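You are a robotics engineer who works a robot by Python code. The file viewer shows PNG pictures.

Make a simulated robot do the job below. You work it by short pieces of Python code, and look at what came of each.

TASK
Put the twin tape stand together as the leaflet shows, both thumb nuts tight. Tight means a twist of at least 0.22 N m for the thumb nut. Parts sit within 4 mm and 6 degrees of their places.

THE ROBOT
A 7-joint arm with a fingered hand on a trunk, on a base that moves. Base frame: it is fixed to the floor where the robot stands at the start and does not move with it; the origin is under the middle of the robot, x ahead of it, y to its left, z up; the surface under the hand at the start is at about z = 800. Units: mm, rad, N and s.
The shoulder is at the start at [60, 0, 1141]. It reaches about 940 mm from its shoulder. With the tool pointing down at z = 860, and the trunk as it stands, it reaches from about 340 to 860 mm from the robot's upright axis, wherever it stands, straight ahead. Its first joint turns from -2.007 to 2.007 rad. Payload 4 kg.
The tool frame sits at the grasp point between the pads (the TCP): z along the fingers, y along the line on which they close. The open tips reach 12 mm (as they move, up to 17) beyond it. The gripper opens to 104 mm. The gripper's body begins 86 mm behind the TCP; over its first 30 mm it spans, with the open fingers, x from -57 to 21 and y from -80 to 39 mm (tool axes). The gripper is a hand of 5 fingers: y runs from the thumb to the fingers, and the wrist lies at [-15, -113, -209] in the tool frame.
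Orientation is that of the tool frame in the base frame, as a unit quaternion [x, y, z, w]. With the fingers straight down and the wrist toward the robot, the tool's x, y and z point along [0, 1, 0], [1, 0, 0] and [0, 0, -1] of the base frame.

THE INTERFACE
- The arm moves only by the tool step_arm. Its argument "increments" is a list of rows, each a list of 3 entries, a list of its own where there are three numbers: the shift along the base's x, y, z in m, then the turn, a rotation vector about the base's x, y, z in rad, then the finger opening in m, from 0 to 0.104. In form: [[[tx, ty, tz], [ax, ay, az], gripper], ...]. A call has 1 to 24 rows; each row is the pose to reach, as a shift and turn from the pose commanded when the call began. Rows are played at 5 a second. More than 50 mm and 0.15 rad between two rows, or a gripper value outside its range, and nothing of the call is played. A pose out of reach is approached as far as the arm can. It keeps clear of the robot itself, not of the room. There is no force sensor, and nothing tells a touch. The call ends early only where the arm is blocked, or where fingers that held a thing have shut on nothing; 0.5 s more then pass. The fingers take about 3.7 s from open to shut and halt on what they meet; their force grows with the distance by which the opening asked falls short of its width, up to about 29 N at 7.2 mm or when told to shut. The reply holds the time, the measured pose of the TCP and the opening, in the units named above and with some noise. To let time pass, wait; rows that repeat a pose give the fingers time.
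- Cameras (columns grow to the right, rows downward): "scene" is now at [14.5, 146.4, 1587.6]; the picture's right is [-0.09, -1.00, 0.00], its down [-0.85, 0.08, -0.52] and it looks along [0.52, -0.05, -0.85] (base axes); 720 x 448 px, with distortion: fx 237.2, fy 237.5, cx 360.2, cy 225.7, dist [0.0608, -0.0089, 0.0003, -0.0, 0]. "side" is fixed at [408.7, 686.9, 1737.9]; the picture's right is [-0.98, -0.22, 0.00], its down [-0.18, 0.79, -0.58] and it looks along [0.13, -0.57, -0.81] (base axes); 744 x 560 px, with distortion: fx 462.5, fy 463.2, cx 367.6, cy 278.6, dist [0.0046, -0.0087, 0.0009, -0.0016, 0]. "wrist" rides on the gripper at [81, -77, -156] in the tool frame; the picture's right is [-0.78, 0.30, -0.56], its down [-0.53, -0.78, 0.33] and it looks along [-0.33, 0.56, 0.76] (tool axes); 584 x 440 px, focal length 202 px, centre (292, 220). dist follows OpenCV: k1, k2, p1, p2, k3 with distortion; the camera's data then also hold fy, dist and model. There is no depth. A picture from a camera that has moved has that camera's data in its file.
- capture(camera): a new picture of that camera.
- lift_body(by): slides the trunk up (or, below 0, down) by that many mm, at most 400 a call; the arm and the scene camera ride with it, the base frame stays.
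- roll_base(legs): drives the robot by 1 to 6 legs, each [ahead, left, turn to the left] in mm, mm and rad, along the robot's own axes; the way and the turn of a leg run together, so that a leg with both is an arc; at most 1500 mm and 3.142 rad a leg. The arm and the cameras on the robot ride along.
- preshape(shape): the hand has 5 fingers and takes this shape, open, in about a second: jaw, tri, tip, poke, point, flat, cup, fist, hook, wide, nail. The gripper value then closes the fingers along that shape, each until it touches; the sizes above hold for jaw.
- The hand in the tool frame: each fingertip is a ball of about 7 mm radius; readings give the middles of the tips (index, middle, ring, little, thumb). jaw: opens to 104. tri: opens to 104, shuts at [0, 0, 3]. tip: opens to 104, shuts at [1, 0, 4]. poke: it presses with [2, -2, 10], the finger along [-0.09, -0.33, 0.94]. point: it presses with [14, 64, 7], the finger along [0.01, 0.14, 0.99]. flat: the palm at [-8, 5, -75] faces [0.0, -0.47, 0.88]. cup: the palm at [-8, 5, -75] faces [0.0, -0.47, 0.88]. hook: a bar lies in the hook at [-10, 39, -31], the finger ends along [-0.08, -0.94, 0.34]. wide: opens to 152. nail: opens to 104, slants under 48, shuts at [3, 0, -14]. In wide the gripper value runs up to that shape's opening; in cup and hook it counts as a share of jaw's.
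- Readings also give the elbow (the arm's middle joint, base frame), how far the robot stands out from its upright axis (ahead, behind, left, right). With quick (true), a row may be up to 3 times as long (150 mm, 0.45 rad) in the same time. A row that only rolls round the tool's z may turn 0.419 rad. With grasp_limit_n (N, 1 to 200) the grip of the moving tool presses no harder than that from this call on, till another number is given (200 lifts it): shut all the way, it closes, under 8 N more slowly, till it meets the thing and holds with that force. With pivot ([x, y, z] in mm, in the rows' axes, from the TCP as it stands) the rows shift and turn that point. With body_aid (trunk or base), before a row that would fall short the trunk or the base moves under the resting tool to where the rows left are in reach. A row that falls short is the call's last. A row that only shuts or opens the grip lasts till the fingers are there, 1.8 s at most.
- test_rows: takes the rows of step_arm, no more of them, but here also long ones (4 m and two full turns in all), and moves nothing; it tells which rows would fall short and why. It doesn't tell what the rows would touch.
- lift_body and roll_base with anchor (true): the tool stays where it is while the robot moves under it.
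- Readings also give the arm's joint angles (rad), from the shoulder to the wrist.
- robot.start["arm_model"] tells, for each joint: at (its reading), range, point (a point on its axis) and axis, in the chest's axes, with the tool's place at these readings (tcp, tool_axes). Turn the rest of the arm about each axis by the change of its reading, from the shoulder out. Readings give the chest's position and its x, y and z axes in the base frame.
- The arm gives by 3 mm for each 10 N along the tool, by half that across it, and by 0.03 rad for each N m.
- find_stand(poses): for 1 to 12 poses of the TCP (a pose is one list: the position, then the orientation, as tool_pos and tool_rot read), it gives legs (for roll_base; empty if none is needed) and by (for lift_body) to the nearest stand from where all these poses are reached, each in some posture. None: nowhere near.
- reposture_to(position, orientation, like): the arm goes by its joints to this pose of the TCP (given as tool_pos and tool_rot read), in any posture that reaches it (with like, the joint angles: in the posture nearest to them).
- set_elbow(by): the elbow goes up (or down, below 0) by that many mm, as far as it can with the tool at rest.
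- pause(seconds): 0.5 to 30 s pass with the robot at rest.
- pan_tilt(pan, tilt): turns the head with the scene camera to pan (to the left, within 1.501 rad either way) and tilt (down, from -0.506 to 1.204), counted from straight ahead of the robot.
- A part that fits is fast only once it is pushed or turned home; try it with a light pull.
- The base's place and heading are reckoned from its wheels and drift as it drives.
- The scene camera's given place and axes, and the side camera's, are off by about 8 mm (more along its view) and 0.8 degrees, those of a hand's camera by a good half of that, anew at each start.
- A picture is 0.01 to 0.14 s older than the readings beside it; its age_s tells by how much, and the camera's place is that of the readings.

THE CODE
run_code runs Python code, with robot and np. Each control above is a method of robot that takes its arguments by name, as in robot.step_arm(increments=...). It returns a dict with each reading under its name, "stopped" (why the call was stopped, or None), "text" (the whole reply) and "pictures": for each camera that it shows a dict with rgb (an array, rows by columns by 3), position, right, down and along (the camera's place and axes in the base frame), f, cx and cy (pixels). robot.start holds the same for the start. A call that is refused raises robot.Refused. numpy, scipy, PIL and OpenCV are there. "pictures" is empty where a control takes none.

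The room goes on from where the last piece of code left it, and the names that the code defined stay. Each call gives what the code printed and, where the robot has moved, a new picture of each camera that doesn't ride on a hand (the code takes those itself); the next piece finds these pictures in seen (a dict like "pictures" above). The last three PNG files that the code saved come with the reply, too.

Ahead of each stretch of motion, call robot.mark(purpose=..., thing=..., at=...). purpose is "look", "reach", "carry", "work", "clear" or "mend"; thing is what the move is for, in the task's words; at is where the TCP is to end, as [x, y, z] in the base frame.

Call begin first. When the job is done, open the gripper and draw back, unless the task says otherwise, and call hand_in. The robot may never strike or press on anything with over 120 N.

Request:
begin()

```text
The code runs in /workdir/runs/start0.
t: 0.0
tool_pos: [383.8, -235.3, 1060.7]
tool_rot: [0.707, 0.708, 0.0, 0.0]
width: 103.7
shape: jaw
fingertips: [[5.5, 57.3, 3.4], [-10.9, 59.1, 4.4], [-27.9, 59.3, 0.2], [-43.2, 57.3, -18.9], [0.3, -59.5, 2.5]]
joint angles: [0.4, 0.171, -0.511, 2.091, -2.162, -0.705, 1.543]
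elbow: [116.5, -23.2, 1486.1]
trunk travel left (down, up): [-721.0, 269.0]
robot x, y, heading: [-1.7, -1.5, -0.004]
stands out: [461.0, 276.0, 276.0, 297.0]
chest position: [0.1, -0.2, 1141.3]
chest axes: [[1.0, 0.0, -0.0007], [0.0, 1.0, 0.0], [0.0007, 0.0, 1.0]]
head pan, tilt: [-0.089, 1.023]
at 0 s; pictures: scene, side
```

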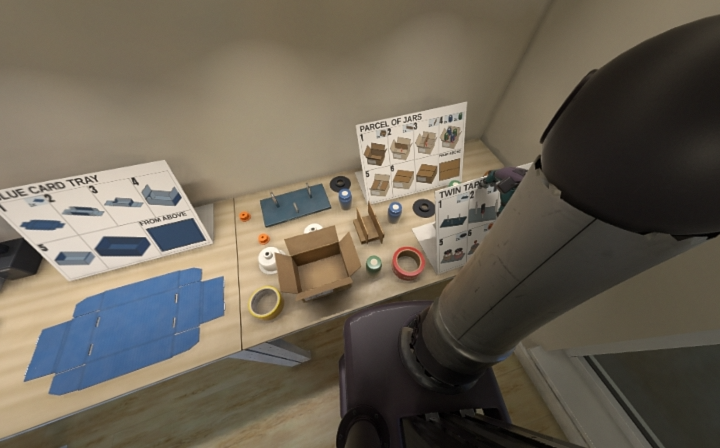

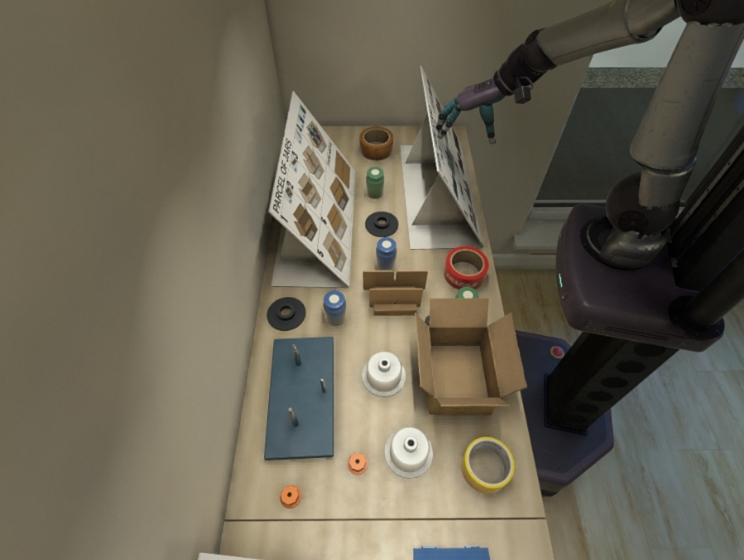

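```python
from PIL import Image
import cv2, json
print(robot.start.keys())
print({k:v for k,v in robot.start.items() if k not in('pictures','text')})
for k,p in robot.start['pictures'].items():
    print(k,{a:b for a,b in p.items() if a!='rgb'})
def save(p,name,box=None,s=1):
    im=Image.fromarray(np.asarray(p['rgb'] if isinstance(p,dict) else p).astype(np.uint8))
    if box: im=im.crop(box)
    if s!=1: im=im.resize((int(im.width*s),int(im.height*s)),Image.LANCZOS)
    im.save(name)
r=robot.capture(camera='wrist')
print(r['text'])
w=r['pictures']['wrist']
print({a:b for a,b in w.items() if a!='rgb'})
save(w,'w.png',s=2)
save(robot.start['pictures']['scene'],'sc.png',(220,90,540,340),4)
save(robot.start['pictures']['side'],'sd.png',(220,180,560,540),3)
```

```text
dict_keys(['stopped', 'text', 't', 'tool_pos', 'tool_rot', 'width', 'shape', 'fingertips', 'joint angles', 'elbow', 'trunk travel left (down, up)', 'robot x, y, heading', 'stands out', 'chest position', 'chest axes', 'head pan, tilt', 'pictures', 'arm_model'])
{'stopped': None, 't': 0.0, 'tool_pos': [383.8, -235.3, 1060.7], 'tool_rot': [0.707, 0.708, 0.0, 0.0], 'width': 103.7, 'shape': 'jaw', 'fingertips': [[5.5, 57.3, 3.4], [-10.9, 59.1, 4.4], [-27.9, 59.3, 0.2], [-43.2, 57.3, -18.9], [0.3, -59.5, 2.5]], 'joint angles': [0.4, 0.171, -0.511, 2.091, -2.162, -0.705, 1.543], 'elbow': [116.5, -23.2, 1486.1], 'trunk travel left (down, up)': [-721.0, 269.0], 'robot x, y, heading': [-1.7, -1.5, -0.004], 'stands out': [461.0, 276.0, 276.0, 297.0], 'chest position': [0.1, -0.2, 1141.3], 'chest axes': [[1.0, 0.0, -0.0007], [0.0, 1.0, 0.0], [0.0007, 0.0, 1.0]], 'head pan, tilt': [-0.089, 1.023], 'arm_model': {'at': [0.39898, 0.17122, -0.51138, 2.09108, -2.16299, -0.70546, 1.54357], 'range': [[-1.95477, 1.95477], [-0.31416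, 2.70526], [-2.56563, 2.56563], [0.03491, 2.6529], [-2.86234, 2.86234], [-2.00713, 2.00713], [-3.00197, 3.00197]], 'point': [[59.3, 0.0, -99.8], [59.2, 0.0, 0.2], [75.6, -7.0, 103.6], [113.9, -23.2, 345.1], [163.7, -95.8, 275.8], [269.5, -250.0, 128.6], [311.6, -250.0, 72.7]], 'axis': [[0.0007, 0.0, -1.0], [0.3884, 0.9215, 0.0003], [0.1563, -0.0662, 0.9855], [0.7832, 0.6163, -0.0828], [0.4445, -0.648, -0.6184], [-0.7979, 0.0274, -0.6022], [0.6024, 0.0002, -0.7982]], 'slides': [False, False, False, False, False, False, False], 'tcp': [383.1, -235.0, -80.5], 'tool_axes': [[0.0, 1.0, 0.0002], [1.0, 0.0, 0.0007], [0.0007, 0.0002, -1.0]]}}
scene {'position': array([  14.5,  146.4, 1587.6]), 'right': array([-8.860e-02, -9.961e-01,  1.000e-04]), 'down': array([-0.8508,  0.0756, -0.52  ]), 'along': array([ 0.518 , -0.0461, -0.8541]), 'f': 237.2, 'cx': 360.2, 'cy': 225.7, 'fy': 237.5, 'dist': array([ 0.0608, -0.0089,  0.0003, -0.    ,  0.    ]), 'model': 'radial', 'age_s': 0.027}
wrist {'position': array([ 307. , -155.2, 1216. ]), 'right': array([ 0.2966, -0.7761,  0.5564]), 'down': array([-0.7768, -0.535 , -0.3321]), 'along': array([ 0.5555, -0.3338, -0.7617]), 'f': 201.5, 'cx': 292.0, 'cy': 220.0, 'age_s': 0.027}
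side {'position': array([ 408.7,  686.9, 1737.9]), 'right': array([-0.9752, -0.2213,  0.    ]), 'down': array([-0.18  ,  0.7933, -0.5816]), 'along': array([ 0.1287, -0.5672, -0.8135]), 'f': 462.5, 'cx': 367.6, 'cy': 278.6, 'fy': 463.2, 'dist': array([ 0.0046, -0.0087,  0.0009, -0.0016,  0.    ]), 'model': 'radial', 'age_s': 0.046}
taken
{'position': array([ 307. , -155.2, 1216. ]), 'right': array([ 0.2966, -0.7761,  0.5564]), 'down': array([-0.7768, -0.535 , -0.3321]), 'along': array([ 0.5555, -0.3338, -0.7617]), 'f': 201.5, 'cx': 292.0, 'cy': 220.0, 'age_s': 0.027}
at 0 s; pictures: w.png, sc.png, sd.png
```

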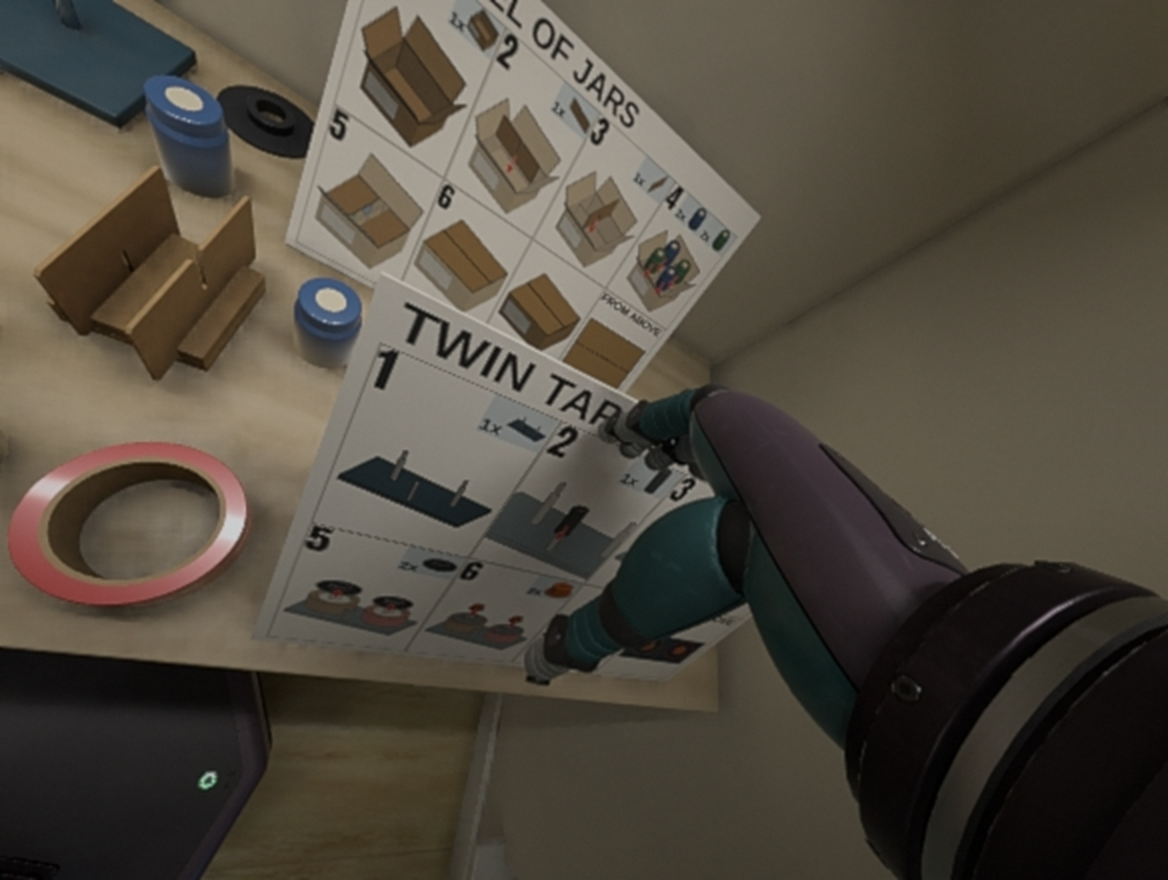

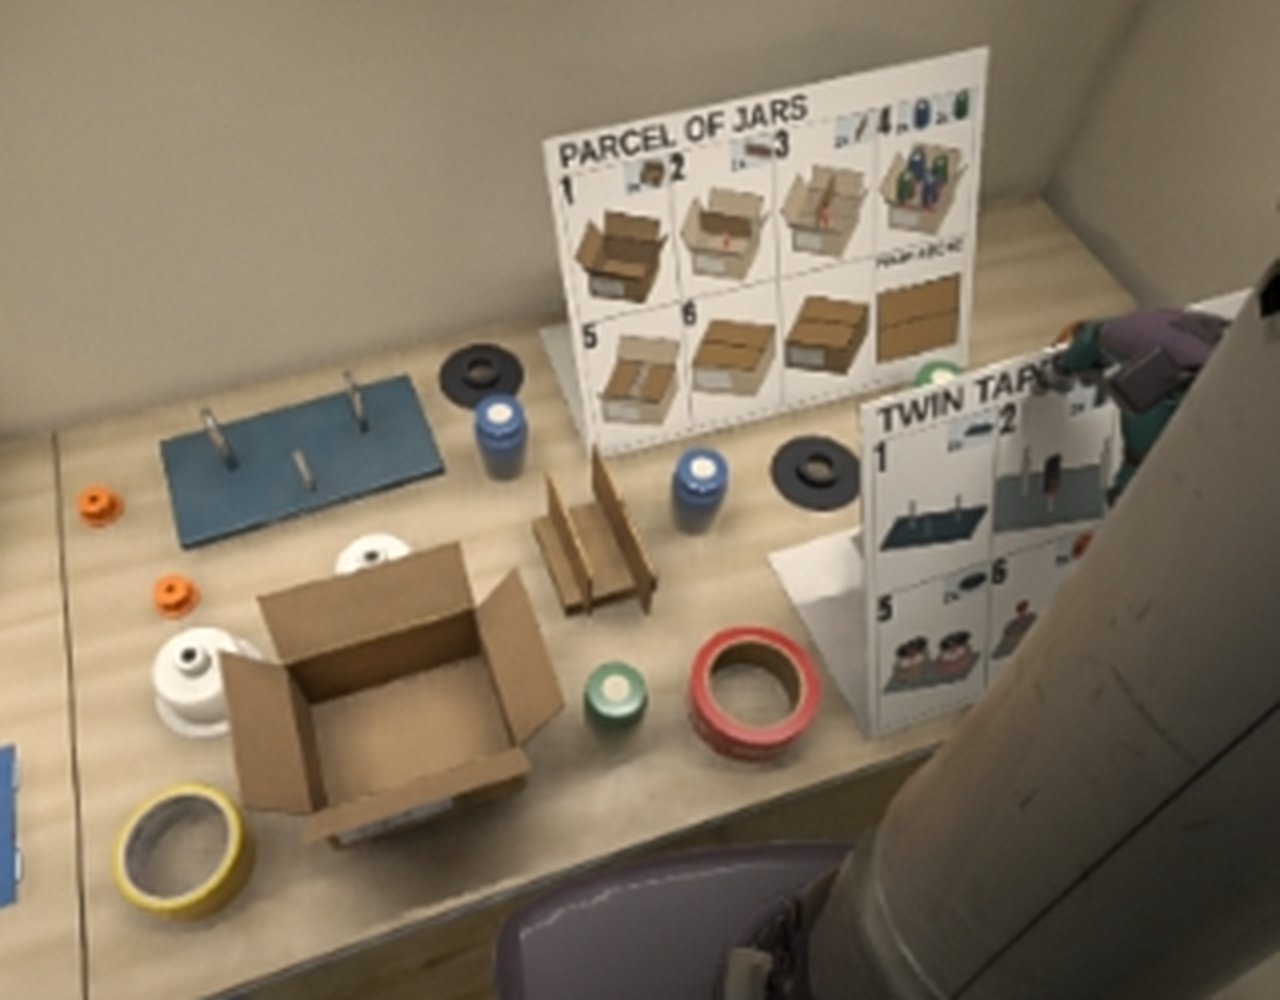

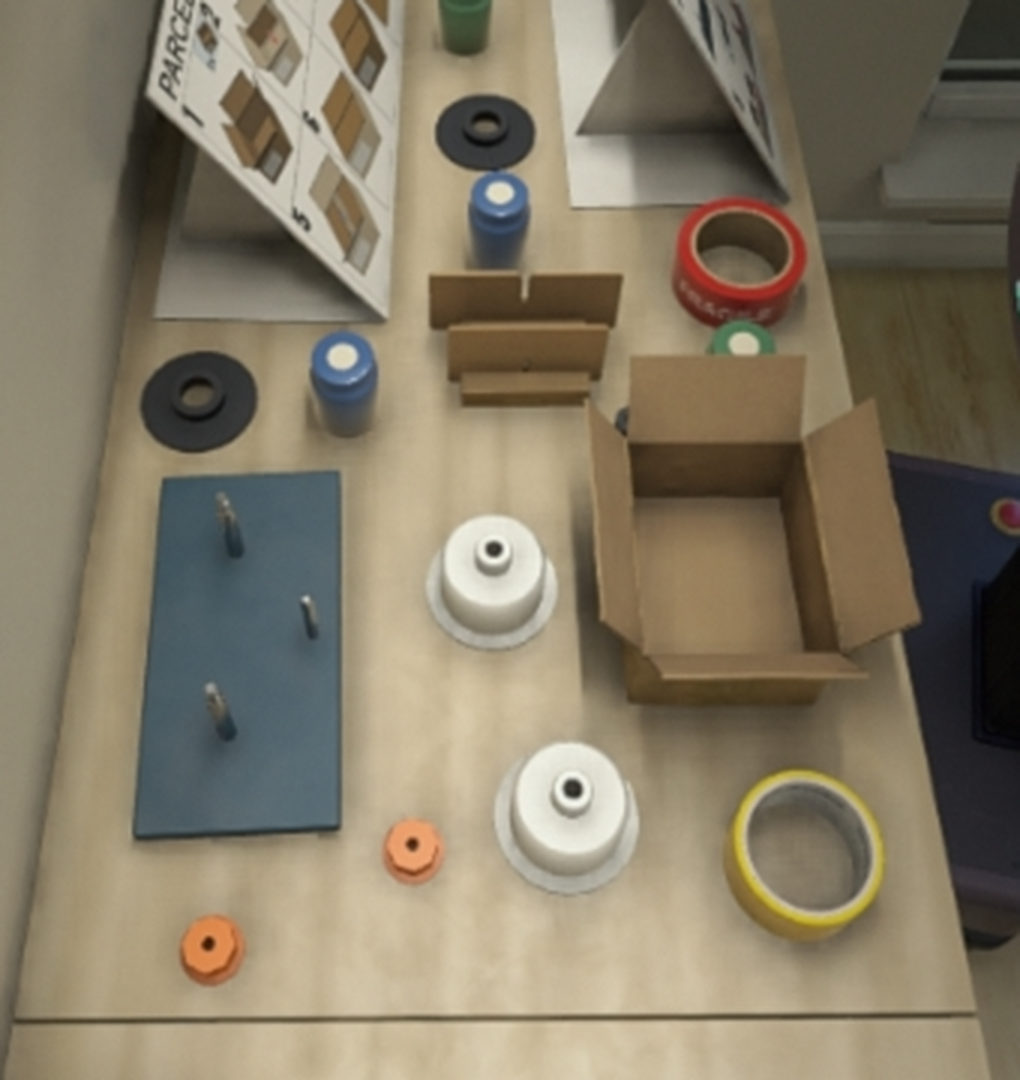

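```python
from scipy.spatial.transform import Rotation as Rot
np.set_printoptions(precision=3,suppress=True,linewidth=160)
def Kd(p):
    K=np.array([[p['f'],0,p['cx']],[0,p.get('fy',p['f']),p['cy']],[0,0,1.]])
    return K,np.array(p.get('dist',np.zeros(5)),float)
def Rc(p): return np.array([p['right'],p['down'],p['along']],float).T
def ray(p,uv):
    K,d=Kd(p)
    n=cv2.undistortPoints(np.array([[uv]],float),K,d)[0,0]
    v=Rc(p)@np.array([n[0],n[1],1.]); return np.array(p['position'],float),v/np.linalg.norm(v)
def onz(p,uv,z):
    o,v=ray(p,uv); return o+v*(z-o[2])/v[2]
def proj(p,P):
    P=np.atleast_2d(np.array(P,float)); K,d=Kd(p)
    c=(P-np.array(p['position']))@np.linalg.inv(Rc(p)).T
    return cv2.projectPoints(c,np.zeros(3),np.zeros(3),K,d)[0][:,0]
def tri(*obs):
    A=np.zeros((3,3));b=np.zeros(3);rs=[]
    for p,uv in obs:
        o,v=ray(p,uv);M=np.eye(3)-np.outer(v,v);A+=M;b+=M@o;rs.append((o,M))
    X=np.linalg.solve(A,b)
    return X,[round(float(np.linalg.norm(M@(X-o))),1) for o,M in rs]
S0=robot.start['pictures']['scene'];D0=robot.start['pictures']['side'];W0=w
sc=lambda x,y:(220+x/4-.5+.125,90+y/4-.5+.125)
sd=lambda x,y:(220+x/3-.5+.167,180+y/3-.5+.167)
pts={'plateFL':(sc(184,542),sd(340,827)),'plateFR':(sc(443,467),sd(339,471)),'plateBR':(sc(406,376),sd(163,478)),'plateBL':(sc(160,442),sd(135,833)),
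'postLtop':(sc(205,412),sd(211,688)),'postRtop':(sc(348,374),sd(222,497)),'pintop':(sc(298,454),sd(307,600)),
'postLbot':(sc(231,465),sd(228,735)),'postRbot':(sc(362,428),sd(236,552)),'pinbot':(sc(311,488),sd(313,635)),
'nut1':(sc(96,500),sd(208,944)),'nut2':(sc(172,592),sd(412,845)),'hub1':(sc(189,655),sd(572,789)),'hub2':(sc(372,555),sd(493,549)),
'disc1':(sc(481,369),sd(197,394)),'disc2':(sc(817,466),sd(486,123)),'red':(sc(755,682),sd(742,248)),'yellow':(sc(179,846),sd(807,848)),
'jarB1':(sc(499,413),sd(342,357)),'jarB2':(sc(702,468),sd(500,192)),'jarG':(sc(615,688),sd(743,344))}
for k,(a,b) in pts.items(): print(k,*tri((S0,a),(D0,b)))
print(onz(D0,(376,137),848), onz(D0,(428,320),830))
save(D0,'a.png',(400,270,480,350),10)
save(D0,'b.png',(330,50,510,260),5)
save(W0,'c.png',(120,130,390,350),4)
```

```text
plateFL [526.626 464.2   804.048] [2.4, 2.4]
plateFR [595.292 214.677 804.301] [3.6, 3.6]
plateBR [722.11  250.758 803.797] [5.1, 5.1]
plateBL [651.773 499.545 806.256] [5.6, 5.6]
postLtop [613.784 424.358 892.021] [4.8, 4.8]
postRtop [650.078 295.136 890.262] [3.6, 3.6]
pintop [577.597 344.282 865.373] [4.1, 4.1]
postLbot [613.604 425.727 808.346] [4.2, 4.2]
postRbot [650.079 296.736 807.451] [3.6, 3.6]
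pinbot [577.919 345.325 808.221] [3.6, 3.6]
nut1 [584.922 551.797 805.7  ] [5.6, 5.6]
nut2 [475.614 466.974 803.872] [5.9, 5.9]
hub1 [382.835 424.475 855.577] [5.2, 5.2]
hub2 [465.198 275.657 855.987] [3.3, 3.3]
disc1 [724.024 171.108 801.707] [2.4, 2.4]
disc2 [ 561.661 -162.713  801.917] [0.9, 0.9]
red [322.562 -47.106 830.992] [1.0, 1.0]
yellow [232.322 420.741 832.818] [5.7, 5.7]
jarB1 [606.17  153.966 869.056] [2.5, 2.5]
jarB2 [523.887 -30.638 867.745] [1.5, 1.5]
jarG [314.624  74.804 866.625] [3.3, 3.3]
[ 640.961 -452.608  848.   ] [393.174 135.938 830.   ]
at 0 s; pictures: a.png, b.png, c.png
```

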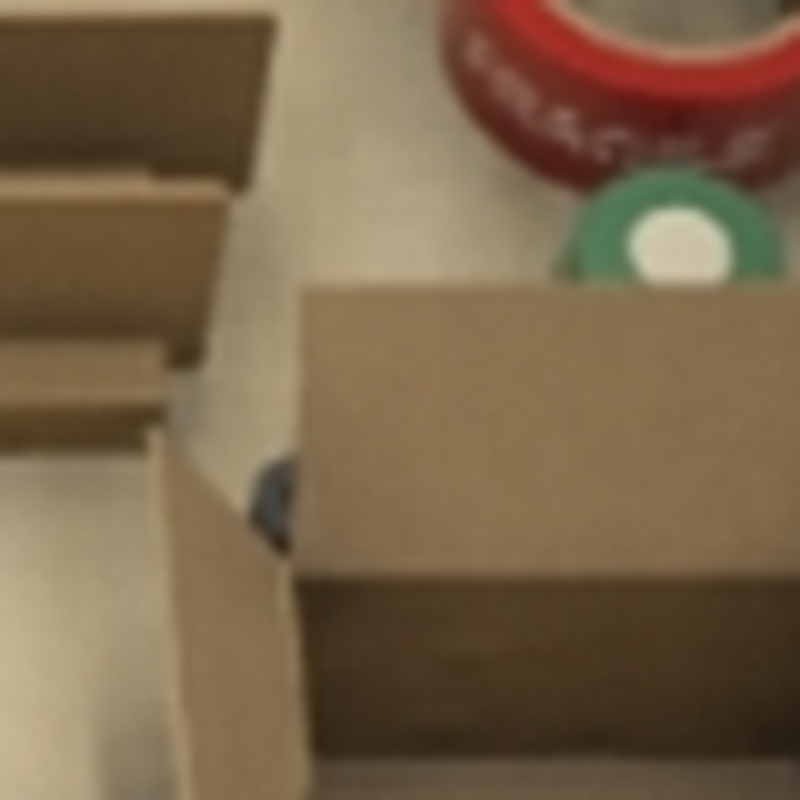

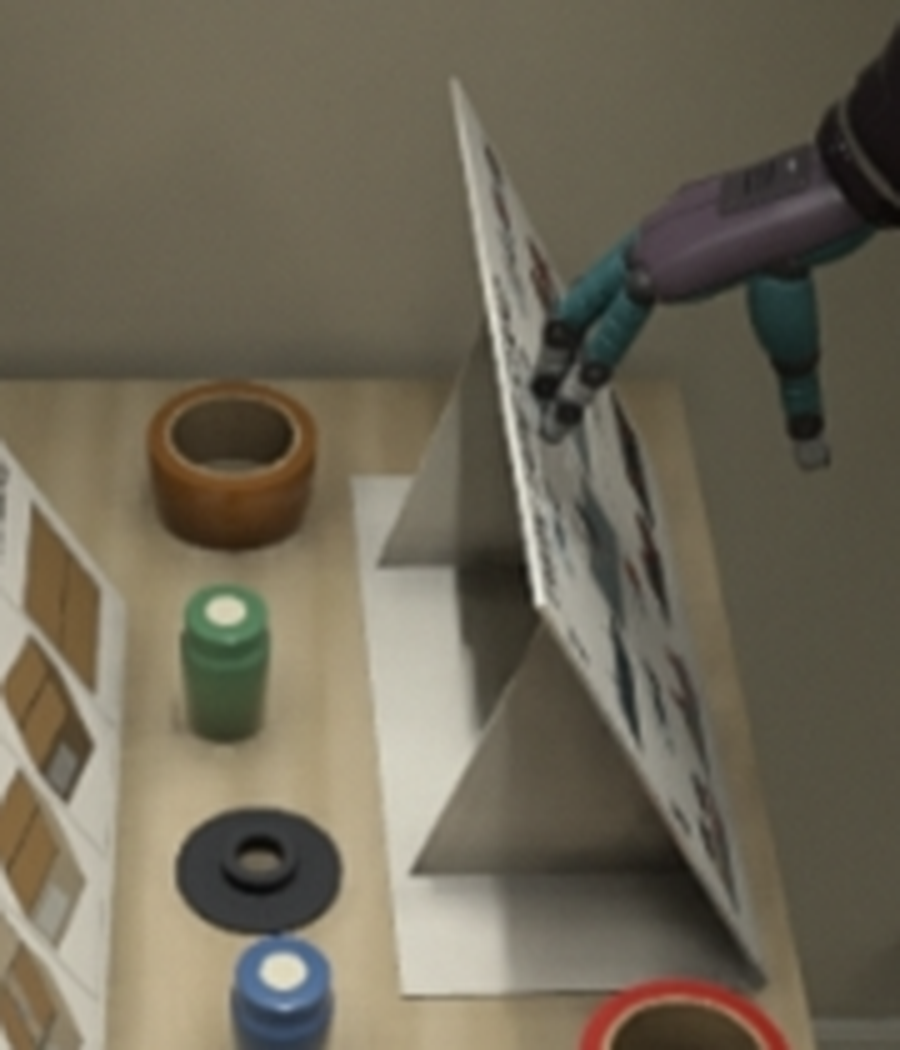

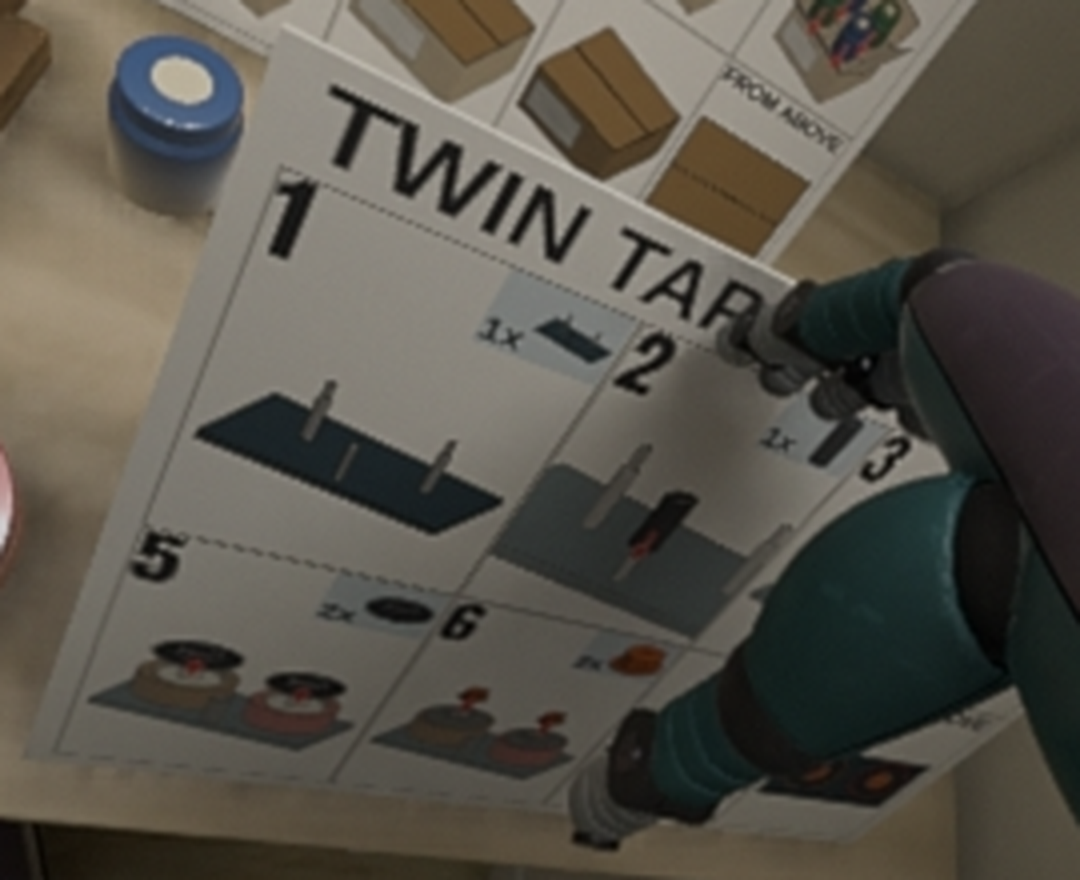

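```python
pts2={'farflapL':(sc(259,597),sd(606,621)),'farflapR':(sc(459,543),sd(587,399)),'rflapFar':(sc(516,568),sd(631,356)),'rflapNear':(sc(562,704),sd(804,356)),
'nflapR':(sc(529,768),sd(876,399)),'nflapL':(sc(303,838),sd(919,623)),'lflapFar':(sc(220,654),sd(662,676)),'lflapNear':(sc(236,806),sd(866,677)),
'rimFR':(sc(474,611),sd(629,442)),'rimNR':(sc(521,745),sd(803,442)),'rimNL':(sc(320,812),sd(838,652)),'rimFL':(sc(287,664),sd(645,654)),
'div1far':(sc(547,473),sd(448,325)),'div1near':(sc(587,583),sd(608,325)),'div2far':(sc(596,446),sd(430,275)),'div2near':(sc(656,581),sd(623,275)),
'parcelTL':(sc(543,139),sd(146,93)),'parcelBL':(sc(590,457),sd(387,319)),'parcelTR':(sc(988,45),(293,92)),'twinTL':(sc(860,402),(437.7,170.5)),'twinBL':(sc(873,738),sd(789,197)),
'twinfootL':(sc(768,553),sd(571,207)),'tblBack':(sc(54,432),sd(16,1021)),'tblFront':((242,350),sd(975,1014))}
P0={}
for k,(a,b) in {**pts,**pts2}.items():
    P0[k],e=tri((S0,a),(D0,b))
    if k in pts2: print(k,P0[k],e)
Rt=Rot.from_quat(robot.start['tool_rot']).as_matrix();pt=np.array(robot.start['tool_pos'])
tips=np.array(robot.start['fingertips'])@Rt.T+pt
print(proj(D0,tips),proj(S0,tips),proj(W0,tips))
def avg(cam,n=6):
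    ps=[robot.capture(camera=cam)['pictures'][cam] for i in range(n)]
    p=dict(ps[0]);p['rgb']=np.mean([q['rgb'] for q in ps],0)
    for k in('position','right','down','along'): p[k]=np.mean([q[k] for q in ps],0)
    p['sd']=np.std([q['position'] for q in ps],0)
    return p
r=robot.capture(camera='side');print({k:v for k,v in r.items() if k!='pictures'})
W0=avg('wrist');D0=avg('side');S0=avg('scene')
print(W0['sd'],W0['position'])
def show(p,name,box,s,marks=(),gain=1,grid=0,gamma=1):
    a=np.clip(255*(np.asarray(p['rgb'],float)*gain/255)**gamma,0,255).astype(np.uint8)
    x0,y0,x1,y1=box
    im=np.array(Image.fromarray(a).crop(box).resize(((x1-x0)*s,(y1-y0)*s),Image.BICUBIC))
    T=lambda q:(int(round((q[0]-x0+.5)*s-.5)),int(round((q[1]-y0+.5)*s-.5)))
    cols=[(255,0,0),(0,255,0),(0,200,255),(255,0,255),(255,255,0)]
    for i,m in enumerate(marks):
        for q in np.atleast_2d(m):
            if np.all(np.abs(q)<5000): cv2.circle(im,T(q),1 if len(np.atleast_2d(m))>12 else 2,cols[i%5],-1)
    if grid:
        for x in range((x0//grid+1)*grid,x1,grid):
            cv2.line(im,(T((x,0))[0],0),(T((x,0))[0],8),(255,255,0),1);cv2.putText(im,str(x),(T((x,0))[0]-12,20),0,.4,(255,255,0))
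        for y in range((y0//grid+1)*grid,y1,grid):
            cv2.line(im,(0,T((0,y))[1]),(8,T((0,y))[1]),(255,255,0),1);cv2.putText(im,str(y),(10,T((0,y))[1]+4),0,.4,(255,255,0))
    if name: Image.fromarray(im).save(name)
    return im
show(D0,'a.png',(420,30,570,160),7,[proj(D0,tips),proj(D0,[W0['position']])],grid=10,gamma=.7)
show(W0,'b.png',(240,170,420,360),5,[proj(W0,tips)],grid=10,gamma=.6)
```

```text
farflapL [383.406 346.075 940.182] [3.1, 3.1]
farflapR [420.431 192.082 936.991] [3.0, 3.0]
rflapFar [396.384 147.864 931.721] [3.1, 3.1]
rflapNear [279.021 121.204 931.423] [3.4, 3.4]
nflapR [230.65  149.097 938.031] [2.7, 2.7]
nflapL [197.59  303.225 936.735] [2.7, 2.7]
lflapFar [343.22  371.606 933.615] [5.7, 5.7]
lflapNear [225.444 347.244 938.782] [5.7, 5.7]
rimFR [386.819 185.852 881.642] [2.8, 2.8]
rimNR [267.565 155.321 878.537] [1.1, 1.1]
rimNL [232.274 306.276 876.904] [3.0, 3.0]
rimFL [353.518 337.227 880.808] [3.5, 3.5]
div1far [533.205 111.697 870.208] [5.4, 5.4]
div1near [414.373  85.926 870.659] [6.4, 6.4]
div2far [559.725  64.375 867.244] [2.6, 2.6]
div2near [412.785  26.961 861.602] [2.9, 2.9]
parcelTL [ 745.921   97.449 1061.177] [1.4, 1.4]
parcelBL [597.02   65.131 798.112] [1.4, 1.4]
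parcelTR [ 831.561 -317.183 1059.21 ] [3.9, 3.9]
twinTL [ 432.303 -102.185 1059.53 ] [1.6, 1.6]
twinBL [ 282.269 -152.197  782.745] [1.8, 1.8]
twinfootL [471.395 -96.042 787.645] [0.6, 0.6]
tblBack [688.229 616.581 788.962] [6.0, 6.0]
tblFront [112.594 482.815 784.706] [7.7, 7.7]
[[440.952 133.83 ]
 [441.035 129.783]
 [442.104 123.884]
 [444.837 113.136]
 [491.718 139.212]] [[477.553 185.396]
 [482.884 184.707]
 [489.47  183.202]
 [498.524 178.667]
 [495.274 219.163]] [[300.514 209.386]
 [311.504 216.536]
 [324.946 223.167]
 [346.649 226.422]
 [265.366 325.241]]
{'stopped': None, 'text': 'taken', 'taken': ''}
[0. 0. 0.] [ 307.  -155.2 1216. ]
at 0 s; pictures: a.png, b.png
```

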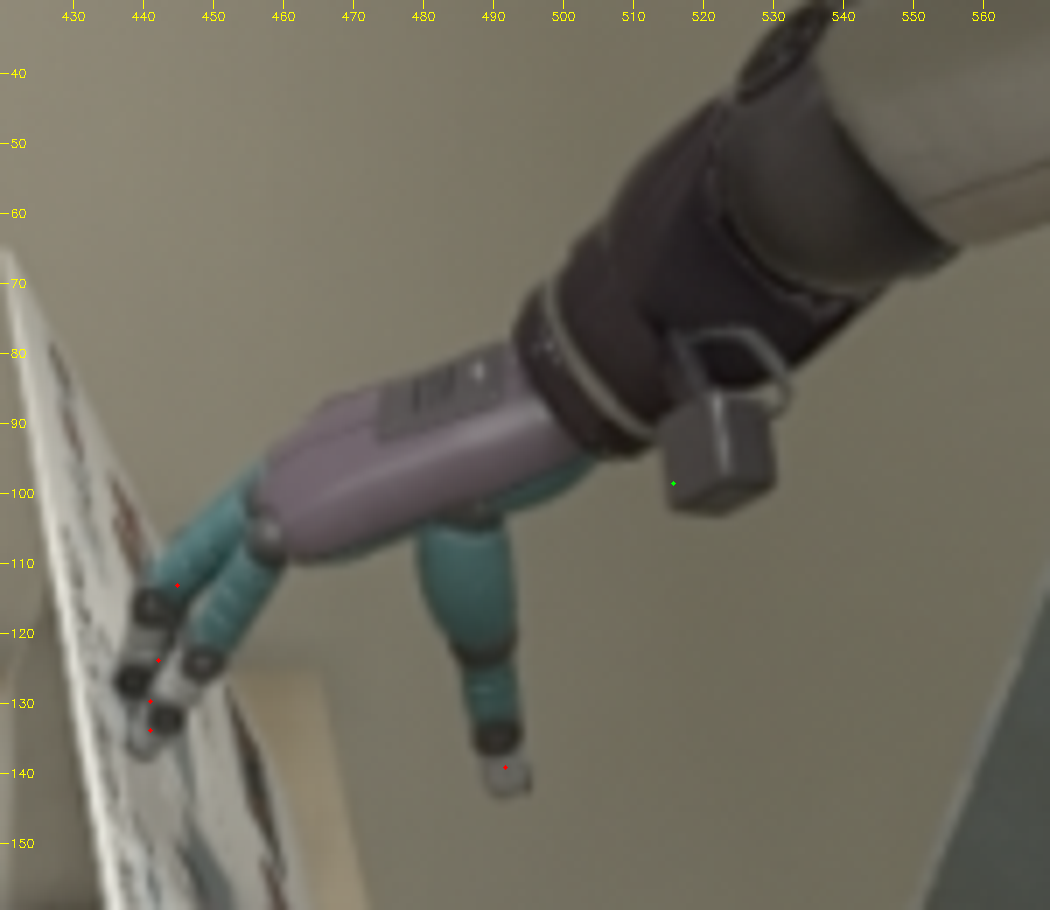

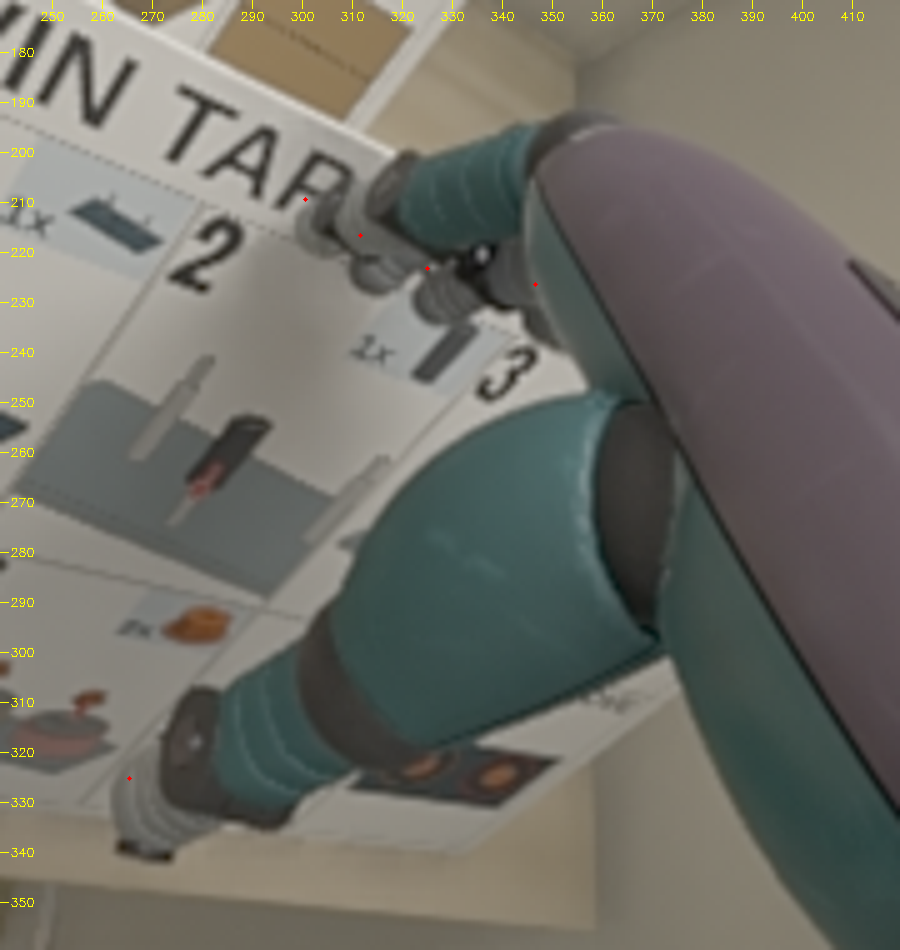

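```python
def ontool(p,uv,xt,R=Rt,t=pt):
    o,v=ray(p,uv);o=R.T@(o-t);v=R.T@v
    return o+v*(xt-o[0])/v[0]
for n,uv,xt in [('iMCP',(457.5,106.5),18),('iPIP',(448.5,124),14),('iDIP',(443.3,132.3),12),('itip',(440,135),6),('tbase',(486,103),3),('tMCP',(488,122),1),('tIP',(490.5,134.5),0),('ttip',(492,140),0),('mPIP',(441.5,116),-5),('mDIP',(438.5,127),-5),('wristring',(505,82),-15),('cam',(522,94),88)]:
    print(n,ontool(D0,np.array(uv)+[0,-1],xt))
AM=robot.start['arm_model']
def fk(q,chest=None,cax=None):
    R=np.eye(3);t=np.zeros(3);pts_=[]
    for i in range(7):
        a=np.array(AM['axis'][i]);a=a/np.linalg.norm(a);p=np.array(AM['point'][i])
        pts_.append(R@p+t)
        Ri=Rot.from_rotvec(a*(q[i]-AM['at'][i])).as_matrix()
        t=t+R@(p-Ri@p);R=R@Ri
    tcp=R@np.array(AM['tcp'])+t; A=R@np.array(AM['tool_axes']).T
    if chest is not None:
        C=np.array(cax).T;return C@tcp+chest,C@A,np.array(pts_)@C.T+chest
    return tcp,A,np.array(pts_)
s=robot.start
print(fk(s['joint angles'],np.array(s['chest position']),s['chest axes']))
print(Rt.T@Rc(W0),Rt.T@(W0['position']-pt))
show(W0,'a.png',(0,0,220,220),5,grid=10,gamma=.7)
show(D0,'b.png',(250,190,500,400),5,grid=10,gamma=.9)
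```

```text
iMCP [ 18.     30.973 -83.252]
iPIP [ 14.     43.971 -34.236]
iDIP [12.    52.644 -9.123]
itip [ 6.    59.407  3.859]
tbase [  3.    -27.449 -90.624]
tMCP [  1.    -41.326 -43.957]
tIP [ -0.    -53.597 -12.018]
ttip [  0.    -60.027   2.044]
mPIP [ -5.     62.878 -39.05 ]
mDIP [-5.    66.008 -9.161]
wristring [ -15.     -56.925 -132.468]
cam [  88.     -84.008 -172.943]
(array([ 383.171, -235.542, 1060.706]), array([[ 0.001,  1.   ,  0.001],
       [ 1.   , -0.001, -0.   ],
       [-0.   ,  0.001, -1.   ]]), array([[  59.33 ,   -0.2  , 1041.458],
       [  59.3  ,   -0.2  , 1141.459],
       [  75.744,   -7.208, 1244.851],
       [ 114.148,  -23.426, 1486.333],
       [ 163.872,  -96.064, 1417.019],
       [ 269.512, -250.345, 1269.788],
       [ 311.623, -250.41 , 1213.896]]))
[[-0.777 -0.534 -0.335]
 [ 0.296 -0.778  0.555]
 [-0.556  0.332  0.762]] [  80.208  -76.687 -155.3  ]
at 0 s; pictures: a.png, b.png
```

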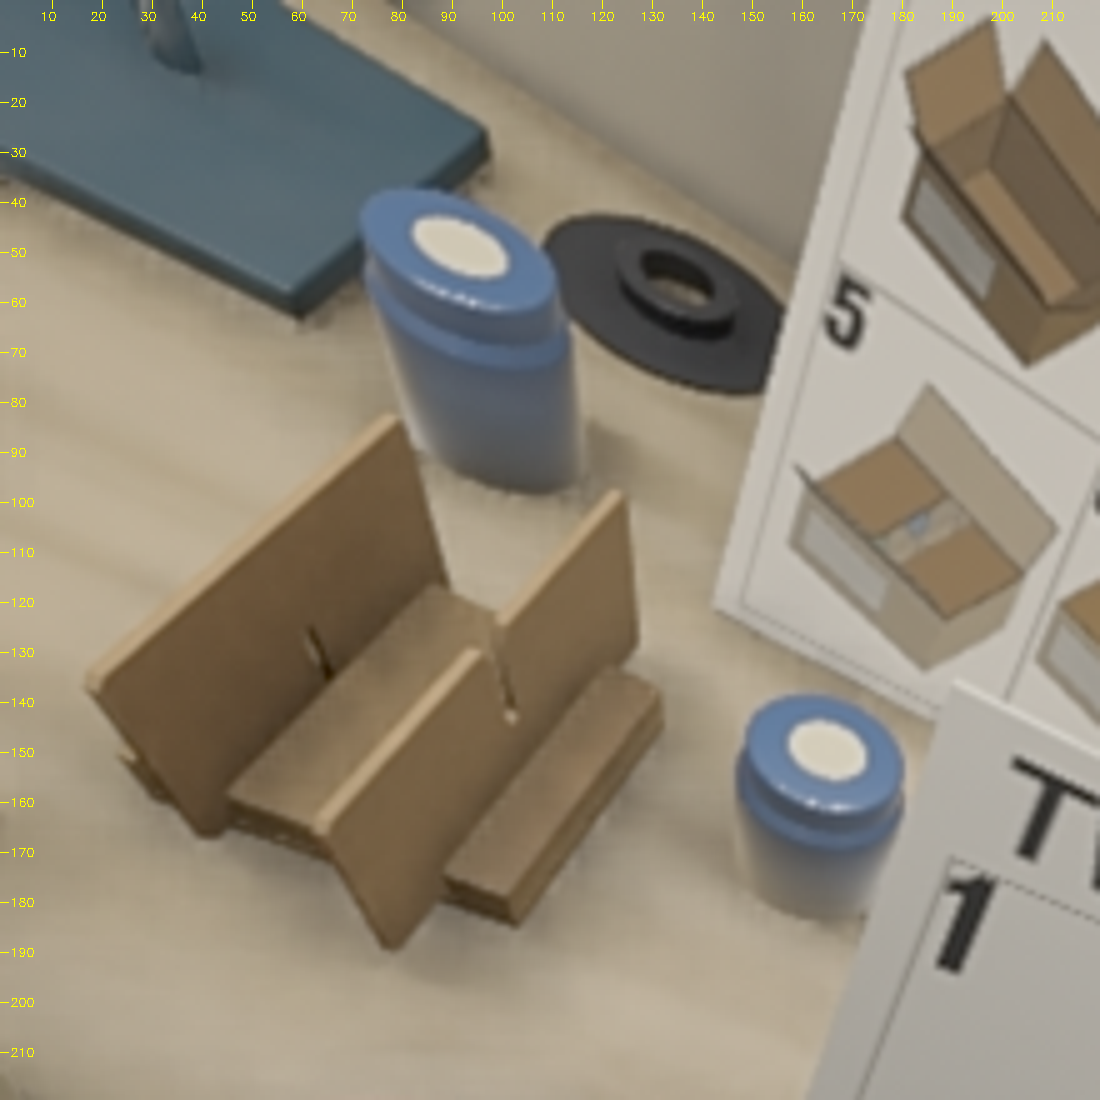

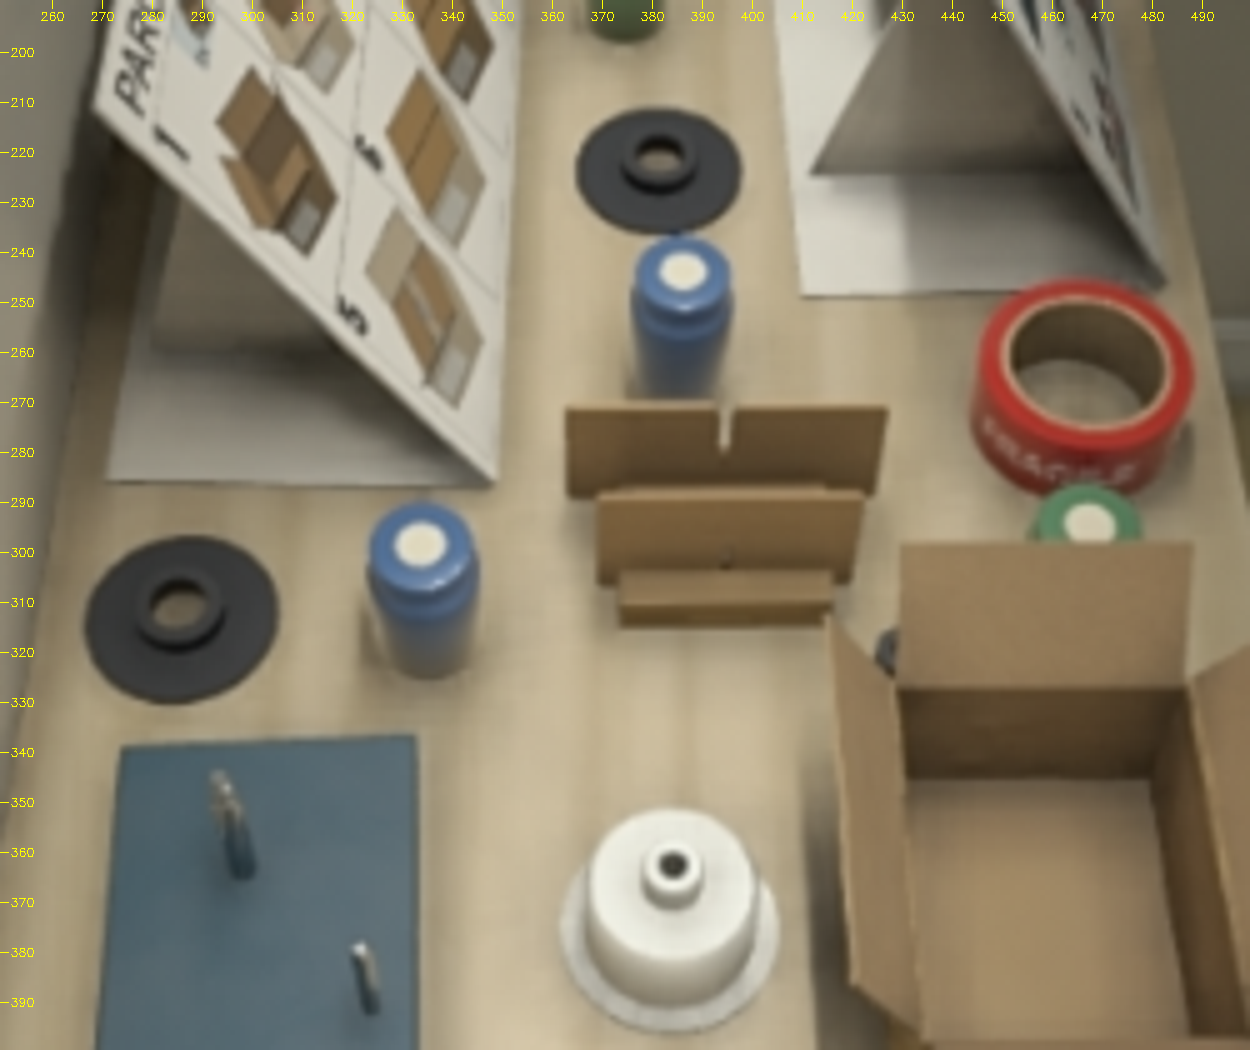

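```python
def seg(a,b,ra,rb,n=6):
    t=np.linspace(0,1,n)[:,None];return np.c_[np.array(a)*(1-t)+np.array(b)*t,ra*(1-t)+rb*t]
def hand(w,shape='jaw'):
    y=w/2+7.5;S=[]
    for i,(xm,xt,zt) in enumerate([(11,6,3),(-9,-11,4),(-29,-28,0),(-48,-43,-14)]):
        m=np.array([xm,28,-84.]);t=np.array([xt,y,zt])
        if (shape=='tip' and i>0) or (shape=='tri' and i>1):
            p=np.array([xm,15,-28.]);t=np.array([xt,-22,-40.])
        else: p=m*.42+t*.58+[0,[6,15,15,6][i],0]
        S+=[seg(m,p,11,9),seg(p,t,9,7.5)]
    b=np.array([3,-27,-90.]);t=np.array([0,-y,3]);m=(b+t)/2+[0,-2,0]
    S+=[seg(b,m,16,11),seg(m,t,10,8)]
    for x in(-44,-26,-8,8): S.append(seg([x,24,-90],[x*.8-3,-45,-118],14,20))
    S.append(seg([-15,-68,-150],[-15,-113,-209],40,48))
    S.append(np.array([[86,-85,-168,26.]]))
    return np.vstack(S)
def quad(a,b,c,d,st=5):
    a,b,c,d=map(np.array,(a,b,c,d))
    n=int(np.linalg.norm(b-a)/st)+2;m=int(np.linalg.norm(d-a)/st)+2
    s,t=np.meshgrid(np.linspace(0,1,n),np.linspace(0,1,m));s=s.reshape(-1,1);t=t.reshape(-1,1)
    return (a*(1-s)+b*s)*(1-t)+(d*(1-s)+c*s)*t
def cyl(c,r,z0,z1,st=5):
    out=[]
    for z in np.linspace(z0,z1,int((z1-z0)/st)+2):
        a=np.linspace(0,2*np.pi,int(2*np.pi*r/st)+4);out.append(np.c_[c[0]+r*np.cos(a),c[1]+r*np.sin(a),0*a+z])
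    return np.vstack(out)
from scipy.spatial import cKDTree
def obstacles(P,zt):
    dn=lambda p:np.array([p[0],p[1],zt])
    O={'rflap':quad(P['rflapFar'],P['rflapNear'],P['rimNR'],P['rimFR'],3),'fflap':quad(P['farflapL'],P['farflapR'],P['rimFR'],P['rimFL'],3),
    'lflap':quad(P['lflapFar'],P['lflapNear'],P['rimNL'],P['rimFL']),'nflap':quad(P['nflapL'],P['nflapR'],P['rimNR'],P['rimNL'])}
    O['box']=np.vstack([quad(P[a],P[b],dn(P[b]),dn(P[a])) for a,b in[('rimFR','rimNR'),('rimFR','rimFL'),('rimFL','rimNL'),('rimNL','rimNR')]])
    O['div']=np.vstack([quad(P[a],P[b],dn(P[b]),dn(P[a]),3) for a,b in[('div1far','div1near'),('div2far','div2near')]])
    for j in('jarB1','jarB2','jarG'): O[j]=cyl(P[j],25,zt,P[j][2])
    d=P['parcelTR']-P['parcelTL'];d[2]=0
    O['parcel']=quad(P['parcelTL'],P['parcelTL']+d,P['parcelBL']+d,P['parcelBL'],8)
    O['twin']=quad(P['twinTL'],P['twinTL']+d*1.15,P['twinBL']+d*1.15,P['twinBL'],8)
    e=d/np.linalg.norm(d);a=P['tblBack']
    O['wall']=quad(a-e*300,a+e*1400,a+e*1400+[0,0,700],a-e*300+[0,0,700],10)
    return {k:cKDTree(v) for k,v in O.items()}
OB=obstacles(P0,787)
Rdown=np.array([[0,1,0],[1,0,0],[0,0,-1.]])
def ori(yaw,pitch=0,roll=0):
    # yaw about base z; pitch about tool x (+ = wrist goes down/back), roll about tool y (+ = hand leans to the little finger's side), degrees
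    return Rot.from_euler('z',yaw,degrees=True).as_matrix()@Rdown@Rot.from_euler('y',roll,degrees=True).as_matrix()@Rot.from_euler('x',-pitch,degrees=True).as_matrix()
def clear(p,R,H,ob=None):
    X=H[:,:3]@R.T+p;res={}
    for k,t in (ob or OB).items(): res[k]=float((t.query(X,distance_upper_bound=150)[0]-H[:,3]).min())
    return res
print(ori(0,20,0)@[0,0,-100],ori(0,0,20)@[0,0,-100])
for zt in(830,841,850): print(onz(D0,(429.5,320.2),zt))
rp=onz(D0,(429.5,320.2),841);g=rp-[0,0,8]
sub={k:OB[k] for k in('rflap','fflap','box','div','jarG','nflap')}
for sh in('tri','tip'):
    H=hand(36,sh);res=[]
    for yaw in range(-20,131,10):
        for pi in range(-10,41,5):
            for ro in range(-40,41,5):
                c=clear(g,ori(yaw,pi,ro),H,sub);k=min(c,key=c.get);res.append((round(c[k],1),yaw,pi,ro,k))
    for yaw in range(-20,131,10): print(sh,max(r for r in res if r[1]==yaw),max(r for r in res if r[1]==yaw and r[2]==0))
```

```text
[-34.202   0.     93.969] [  0.    -34.202  93.969]
[389.778 135.703 830.   ]
[390.007 142.382 841.   ]
[390.195 147.846 850.   ]
tri (4.2, -20, -5, 20, 'rflap') (2.2, -20, 0, 30, 'div')
tri (6.1, -10, 5, 30, 'div') (4.8, -10, 0, 20, 'rflap')
tri (10.3, 0, 20, 30, 'jarG') (-2.5, 0, 0, 20, 'div')
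tri (4.0, 10, 25, 20, 'div') (-4.7, 10, 0, 10, 'div')
tri (1.0, 20, 40, 10, 'jarG') (-2.0, 20, 0, 10, 'rflap')
tri (0.8, 30, -5, 15, 'div') (0.3, 30, 0, 15, 'div')
tri (2.4, 40, 30, 5, 'div') (-0.4, 40, 0, 15, 'div')
tri (2.2, 50, -10, 15, 'div') (-1.5, 50, 0, 15, 'div')
tri (4.9, 60, -10, 20, 'div') (0.8, 60, 0, 15, 'rflap')
tri (9.4, 70, -10, 25, 'box') (5.5, 70, 0, 20, 'div')
tri (9.5, 80, 0, 35, 'box') (9.5, 80, 0, 35, 'box')
tri (9.4, 90, 10, 25, 'box') (7.6, 90, 0, 35, 'box')
tri (11.4, 100, 35, -35, 'div') (5.2, 100, 0, 40, 'box')
tri (11.3, 110, 30, -40, 'box') (1.2, 110, 0, 40, 'box')
tri (7.0, 120, 25, -40, 'rflap') (-3.9, 120, 0, 40, 'box')
tri (3.3, 130, 25, 10, 'rflap') (-6.9, 130, 0, 40, 'box')
tip (7.9, -20, 0, 35, 'jarG') (7.9, -20, 0, 35, 'jarG')
tip (9.2, -10, 10, 35, 'jarG') (4.8, -10, 0, 20, 'rflap')
tip (10.3, 0, 20, 30, 'jarG') (-2.5, 0, 0, 20, 'div')
tip (4.0, 10, 25, 20, 'div') (-4.7, 10, 0, 10, 'div')
tip (1.0, 20, 40, 10, 'jarG') (-2.0, 20, 0, 10, 'rflap')
tip (0.8, 30, -5, 15, 'div') (0.3, 30, 0, 15, 'div')
tip (2.4, 40, 30, 5, 'div') (-0.4, 40, 0, 15, 'div')
tip (2.2, 50, -10, 15, 'div') (-1.5, 50, 0, 15, 'div')
tip (4.9, 60, -10, 20, 'div') (0.8, 60, 0, 15, 'rflap')
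tip (9.4, 70, -10, 25, 'box') (5.5, 70, 0, 20, 'div')
tip (9.5, 80, 0, 35, 'box') (9.5, 80, 0, 35, 'box')
tip (9.4, 90, 10, 25, 'box') (7.6, 90, 0, 35, 'box')
tip (11.4, 100, 35, -35, 'div') (5.2, 100, 0, 40, 'box')
tip (11.4, 110, 30, -40, 'rflap') (1.2, 110, 0, 40, 'box')
tip (7.6, 120, 15, 35, 'box') (-1.4, 120, 0, 40, 'box')
tip (8.3, 130, 25, 25, 'rflap') (-5.3, 130, 0, 40, 'fflap')
at 0 s; pictures: none, as the robot has not moved
```

```python
from scipy.interpolate import PchipInterpolator
from scipy.spatial.transform import Slerp
cmd={'p':np.array([383.3,-235.3,1060.7]),'R':Rdown.copy(),'w':104.}
last=dict(robot.start);LOG=[]
def plan(wps,v=40,om=0.12,ease=True,start=None,nmin=1):
    st=start or cmd
    ps=[st['p']];Rs=[st['R']];ws=[st['w']]
    for wp in wps:
        wp=list(wp)+[None]*(3-len(wp))
        ps.append(np.array(wp[0],float));Rs.append(Rs[-1] if wp[1] is None else wp[1]);ws.append(ws[-1] if wp[2] is None else wp[2])
    RR=Rot.from_matrix(np.array(Rs));ps=np.array(ps)
    d=[max(np.linalg.norm(ps[i+1]-ps[i])/v,(RR[i+1]*RR[i].inv()).magnitude()/om,1e-3) for i in range(len(wps))]
    s=np.r_[0,np.cumsum(d)];f=PchipInterpolator(s,ps);sl=Slerp(s,RR)
    u=np.linspace(0,s[-1],600);u[-1]=s[-1];Pu=f(u);Ru=sl(u)
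    L=np.r_[0,np.cumsum(np.maximum(np.maximum(np.linalg.norm(np.diff(Pu,axis=0),axis=1)/v,(Ru[1:]*Ru[:-1].inv()).magnitude()/om),1e-9))]
    n=nmin
    while True:
        k=np.arange(n);prof=np.minimum(1,np.minimum((k+1)/2.,(n-k)/2.5)) if ease and n>1 else np.ones(n)
        if prof.sum()>=L[-1]: break
        n+=1
    uu=np.clip(np.interp(np.cumsum(prof)/prof.sum()*L[-1],L,u),0,s[-1]);uu[-1]=s[-1]
    return [(f(x),sl([x]).as_matrix()[0],float(np.interp(x,s,ws))) for x in uu]
def torows(path,st=None):
    st=st or cmd
    return [[((p-st['p'])/1000).tolist(),Rot.from_matrix(R@st['R'].T).as_rotvec().tolist(),round(w/1000,5)] for p,R,w in path]
def pose(r=None):
    r=r or last;return np.array(r['tool_pos']),Rot.from_quat(r['tool_rot']).as_matrix()
def report(r):
    global last
    last=r;p,R=pose(r)
    LOG.append((dict(cmd),{k:v for k,v in r.items() if k not in('pictures','text')}))
    print('t',r['t'],'pos',p,'err',p-cmd['p'],'roterr',Rot.from_matrix(R@cmd['R'].T).as_rotvec(),'w',r['width'],'stopped',r['stopped'],'\n  q',r['joint angles'],'elbow',r['elbow'],'chest',r['chest position'])
def play(path,**kw):
    for i in range(0,len(path),24):
        ch=path[i:i+24];r=robot.step_arm(increments=torows(ch),**kw)
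        cmd['p'],cmd['R'],cmd['w']=ch[-1];report(r)
        if r['stopped']: print(r['text']);raise RuntimeError('stopped')
    return r
def go(wps,v=40,om=.12,nmin=1,**kw): return play(plan(wps,v,om,nmin=nmin),**kw)
def check(path,shape='jaw',extra=None,test=True):
    m={}
    for i,(p,R,w) in enumerate(path):
        H=hand(w,shape)
        if extra is not None: H=np.vstack([H,extra])
        for k,c in clear(p,R,H).items():
            if c<m.get(k,(60,))[0]: m[k]=(round(c,1),i)
    print(len(path),'rows; clearance',m)
    if test:
        idx=np.unique(np.linspace(0,len(path)-1,min(24,len(path))).round().astype(int))
        print(robot.test_rows(increments=torows([path[i] for i in idx]))['text'])
path=plan([([345,-200,1095],ori(0,2,2),95),([335,-80,1090],ori(0,6,9),70),([350,25,1000],ori(0,10,18),45)])
check(path)
```

```text
10 rows; clearance {'twin': (22.1, 0)}
would fall short: row 6, 9, 10 (row 6: joint 2 at its end (1 is at the shoulder); short by 6.0 mm and 0.0 rad; the last pose is in reach with the trunk moved by -50.0 mm; with body_aid the robot looks for a place from which the rows are in reach)
fingertips at the last pose, as now bent (base frame): [[408.0, 29.0, 1008.0], [409.0, 13.0, 1002.0], [409.0, -4.0, 1001.0], [403.0, -24.0, 1013.0], [293.0, 29.0, 988.0]]
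at 0 s; pictures: scene, side
```

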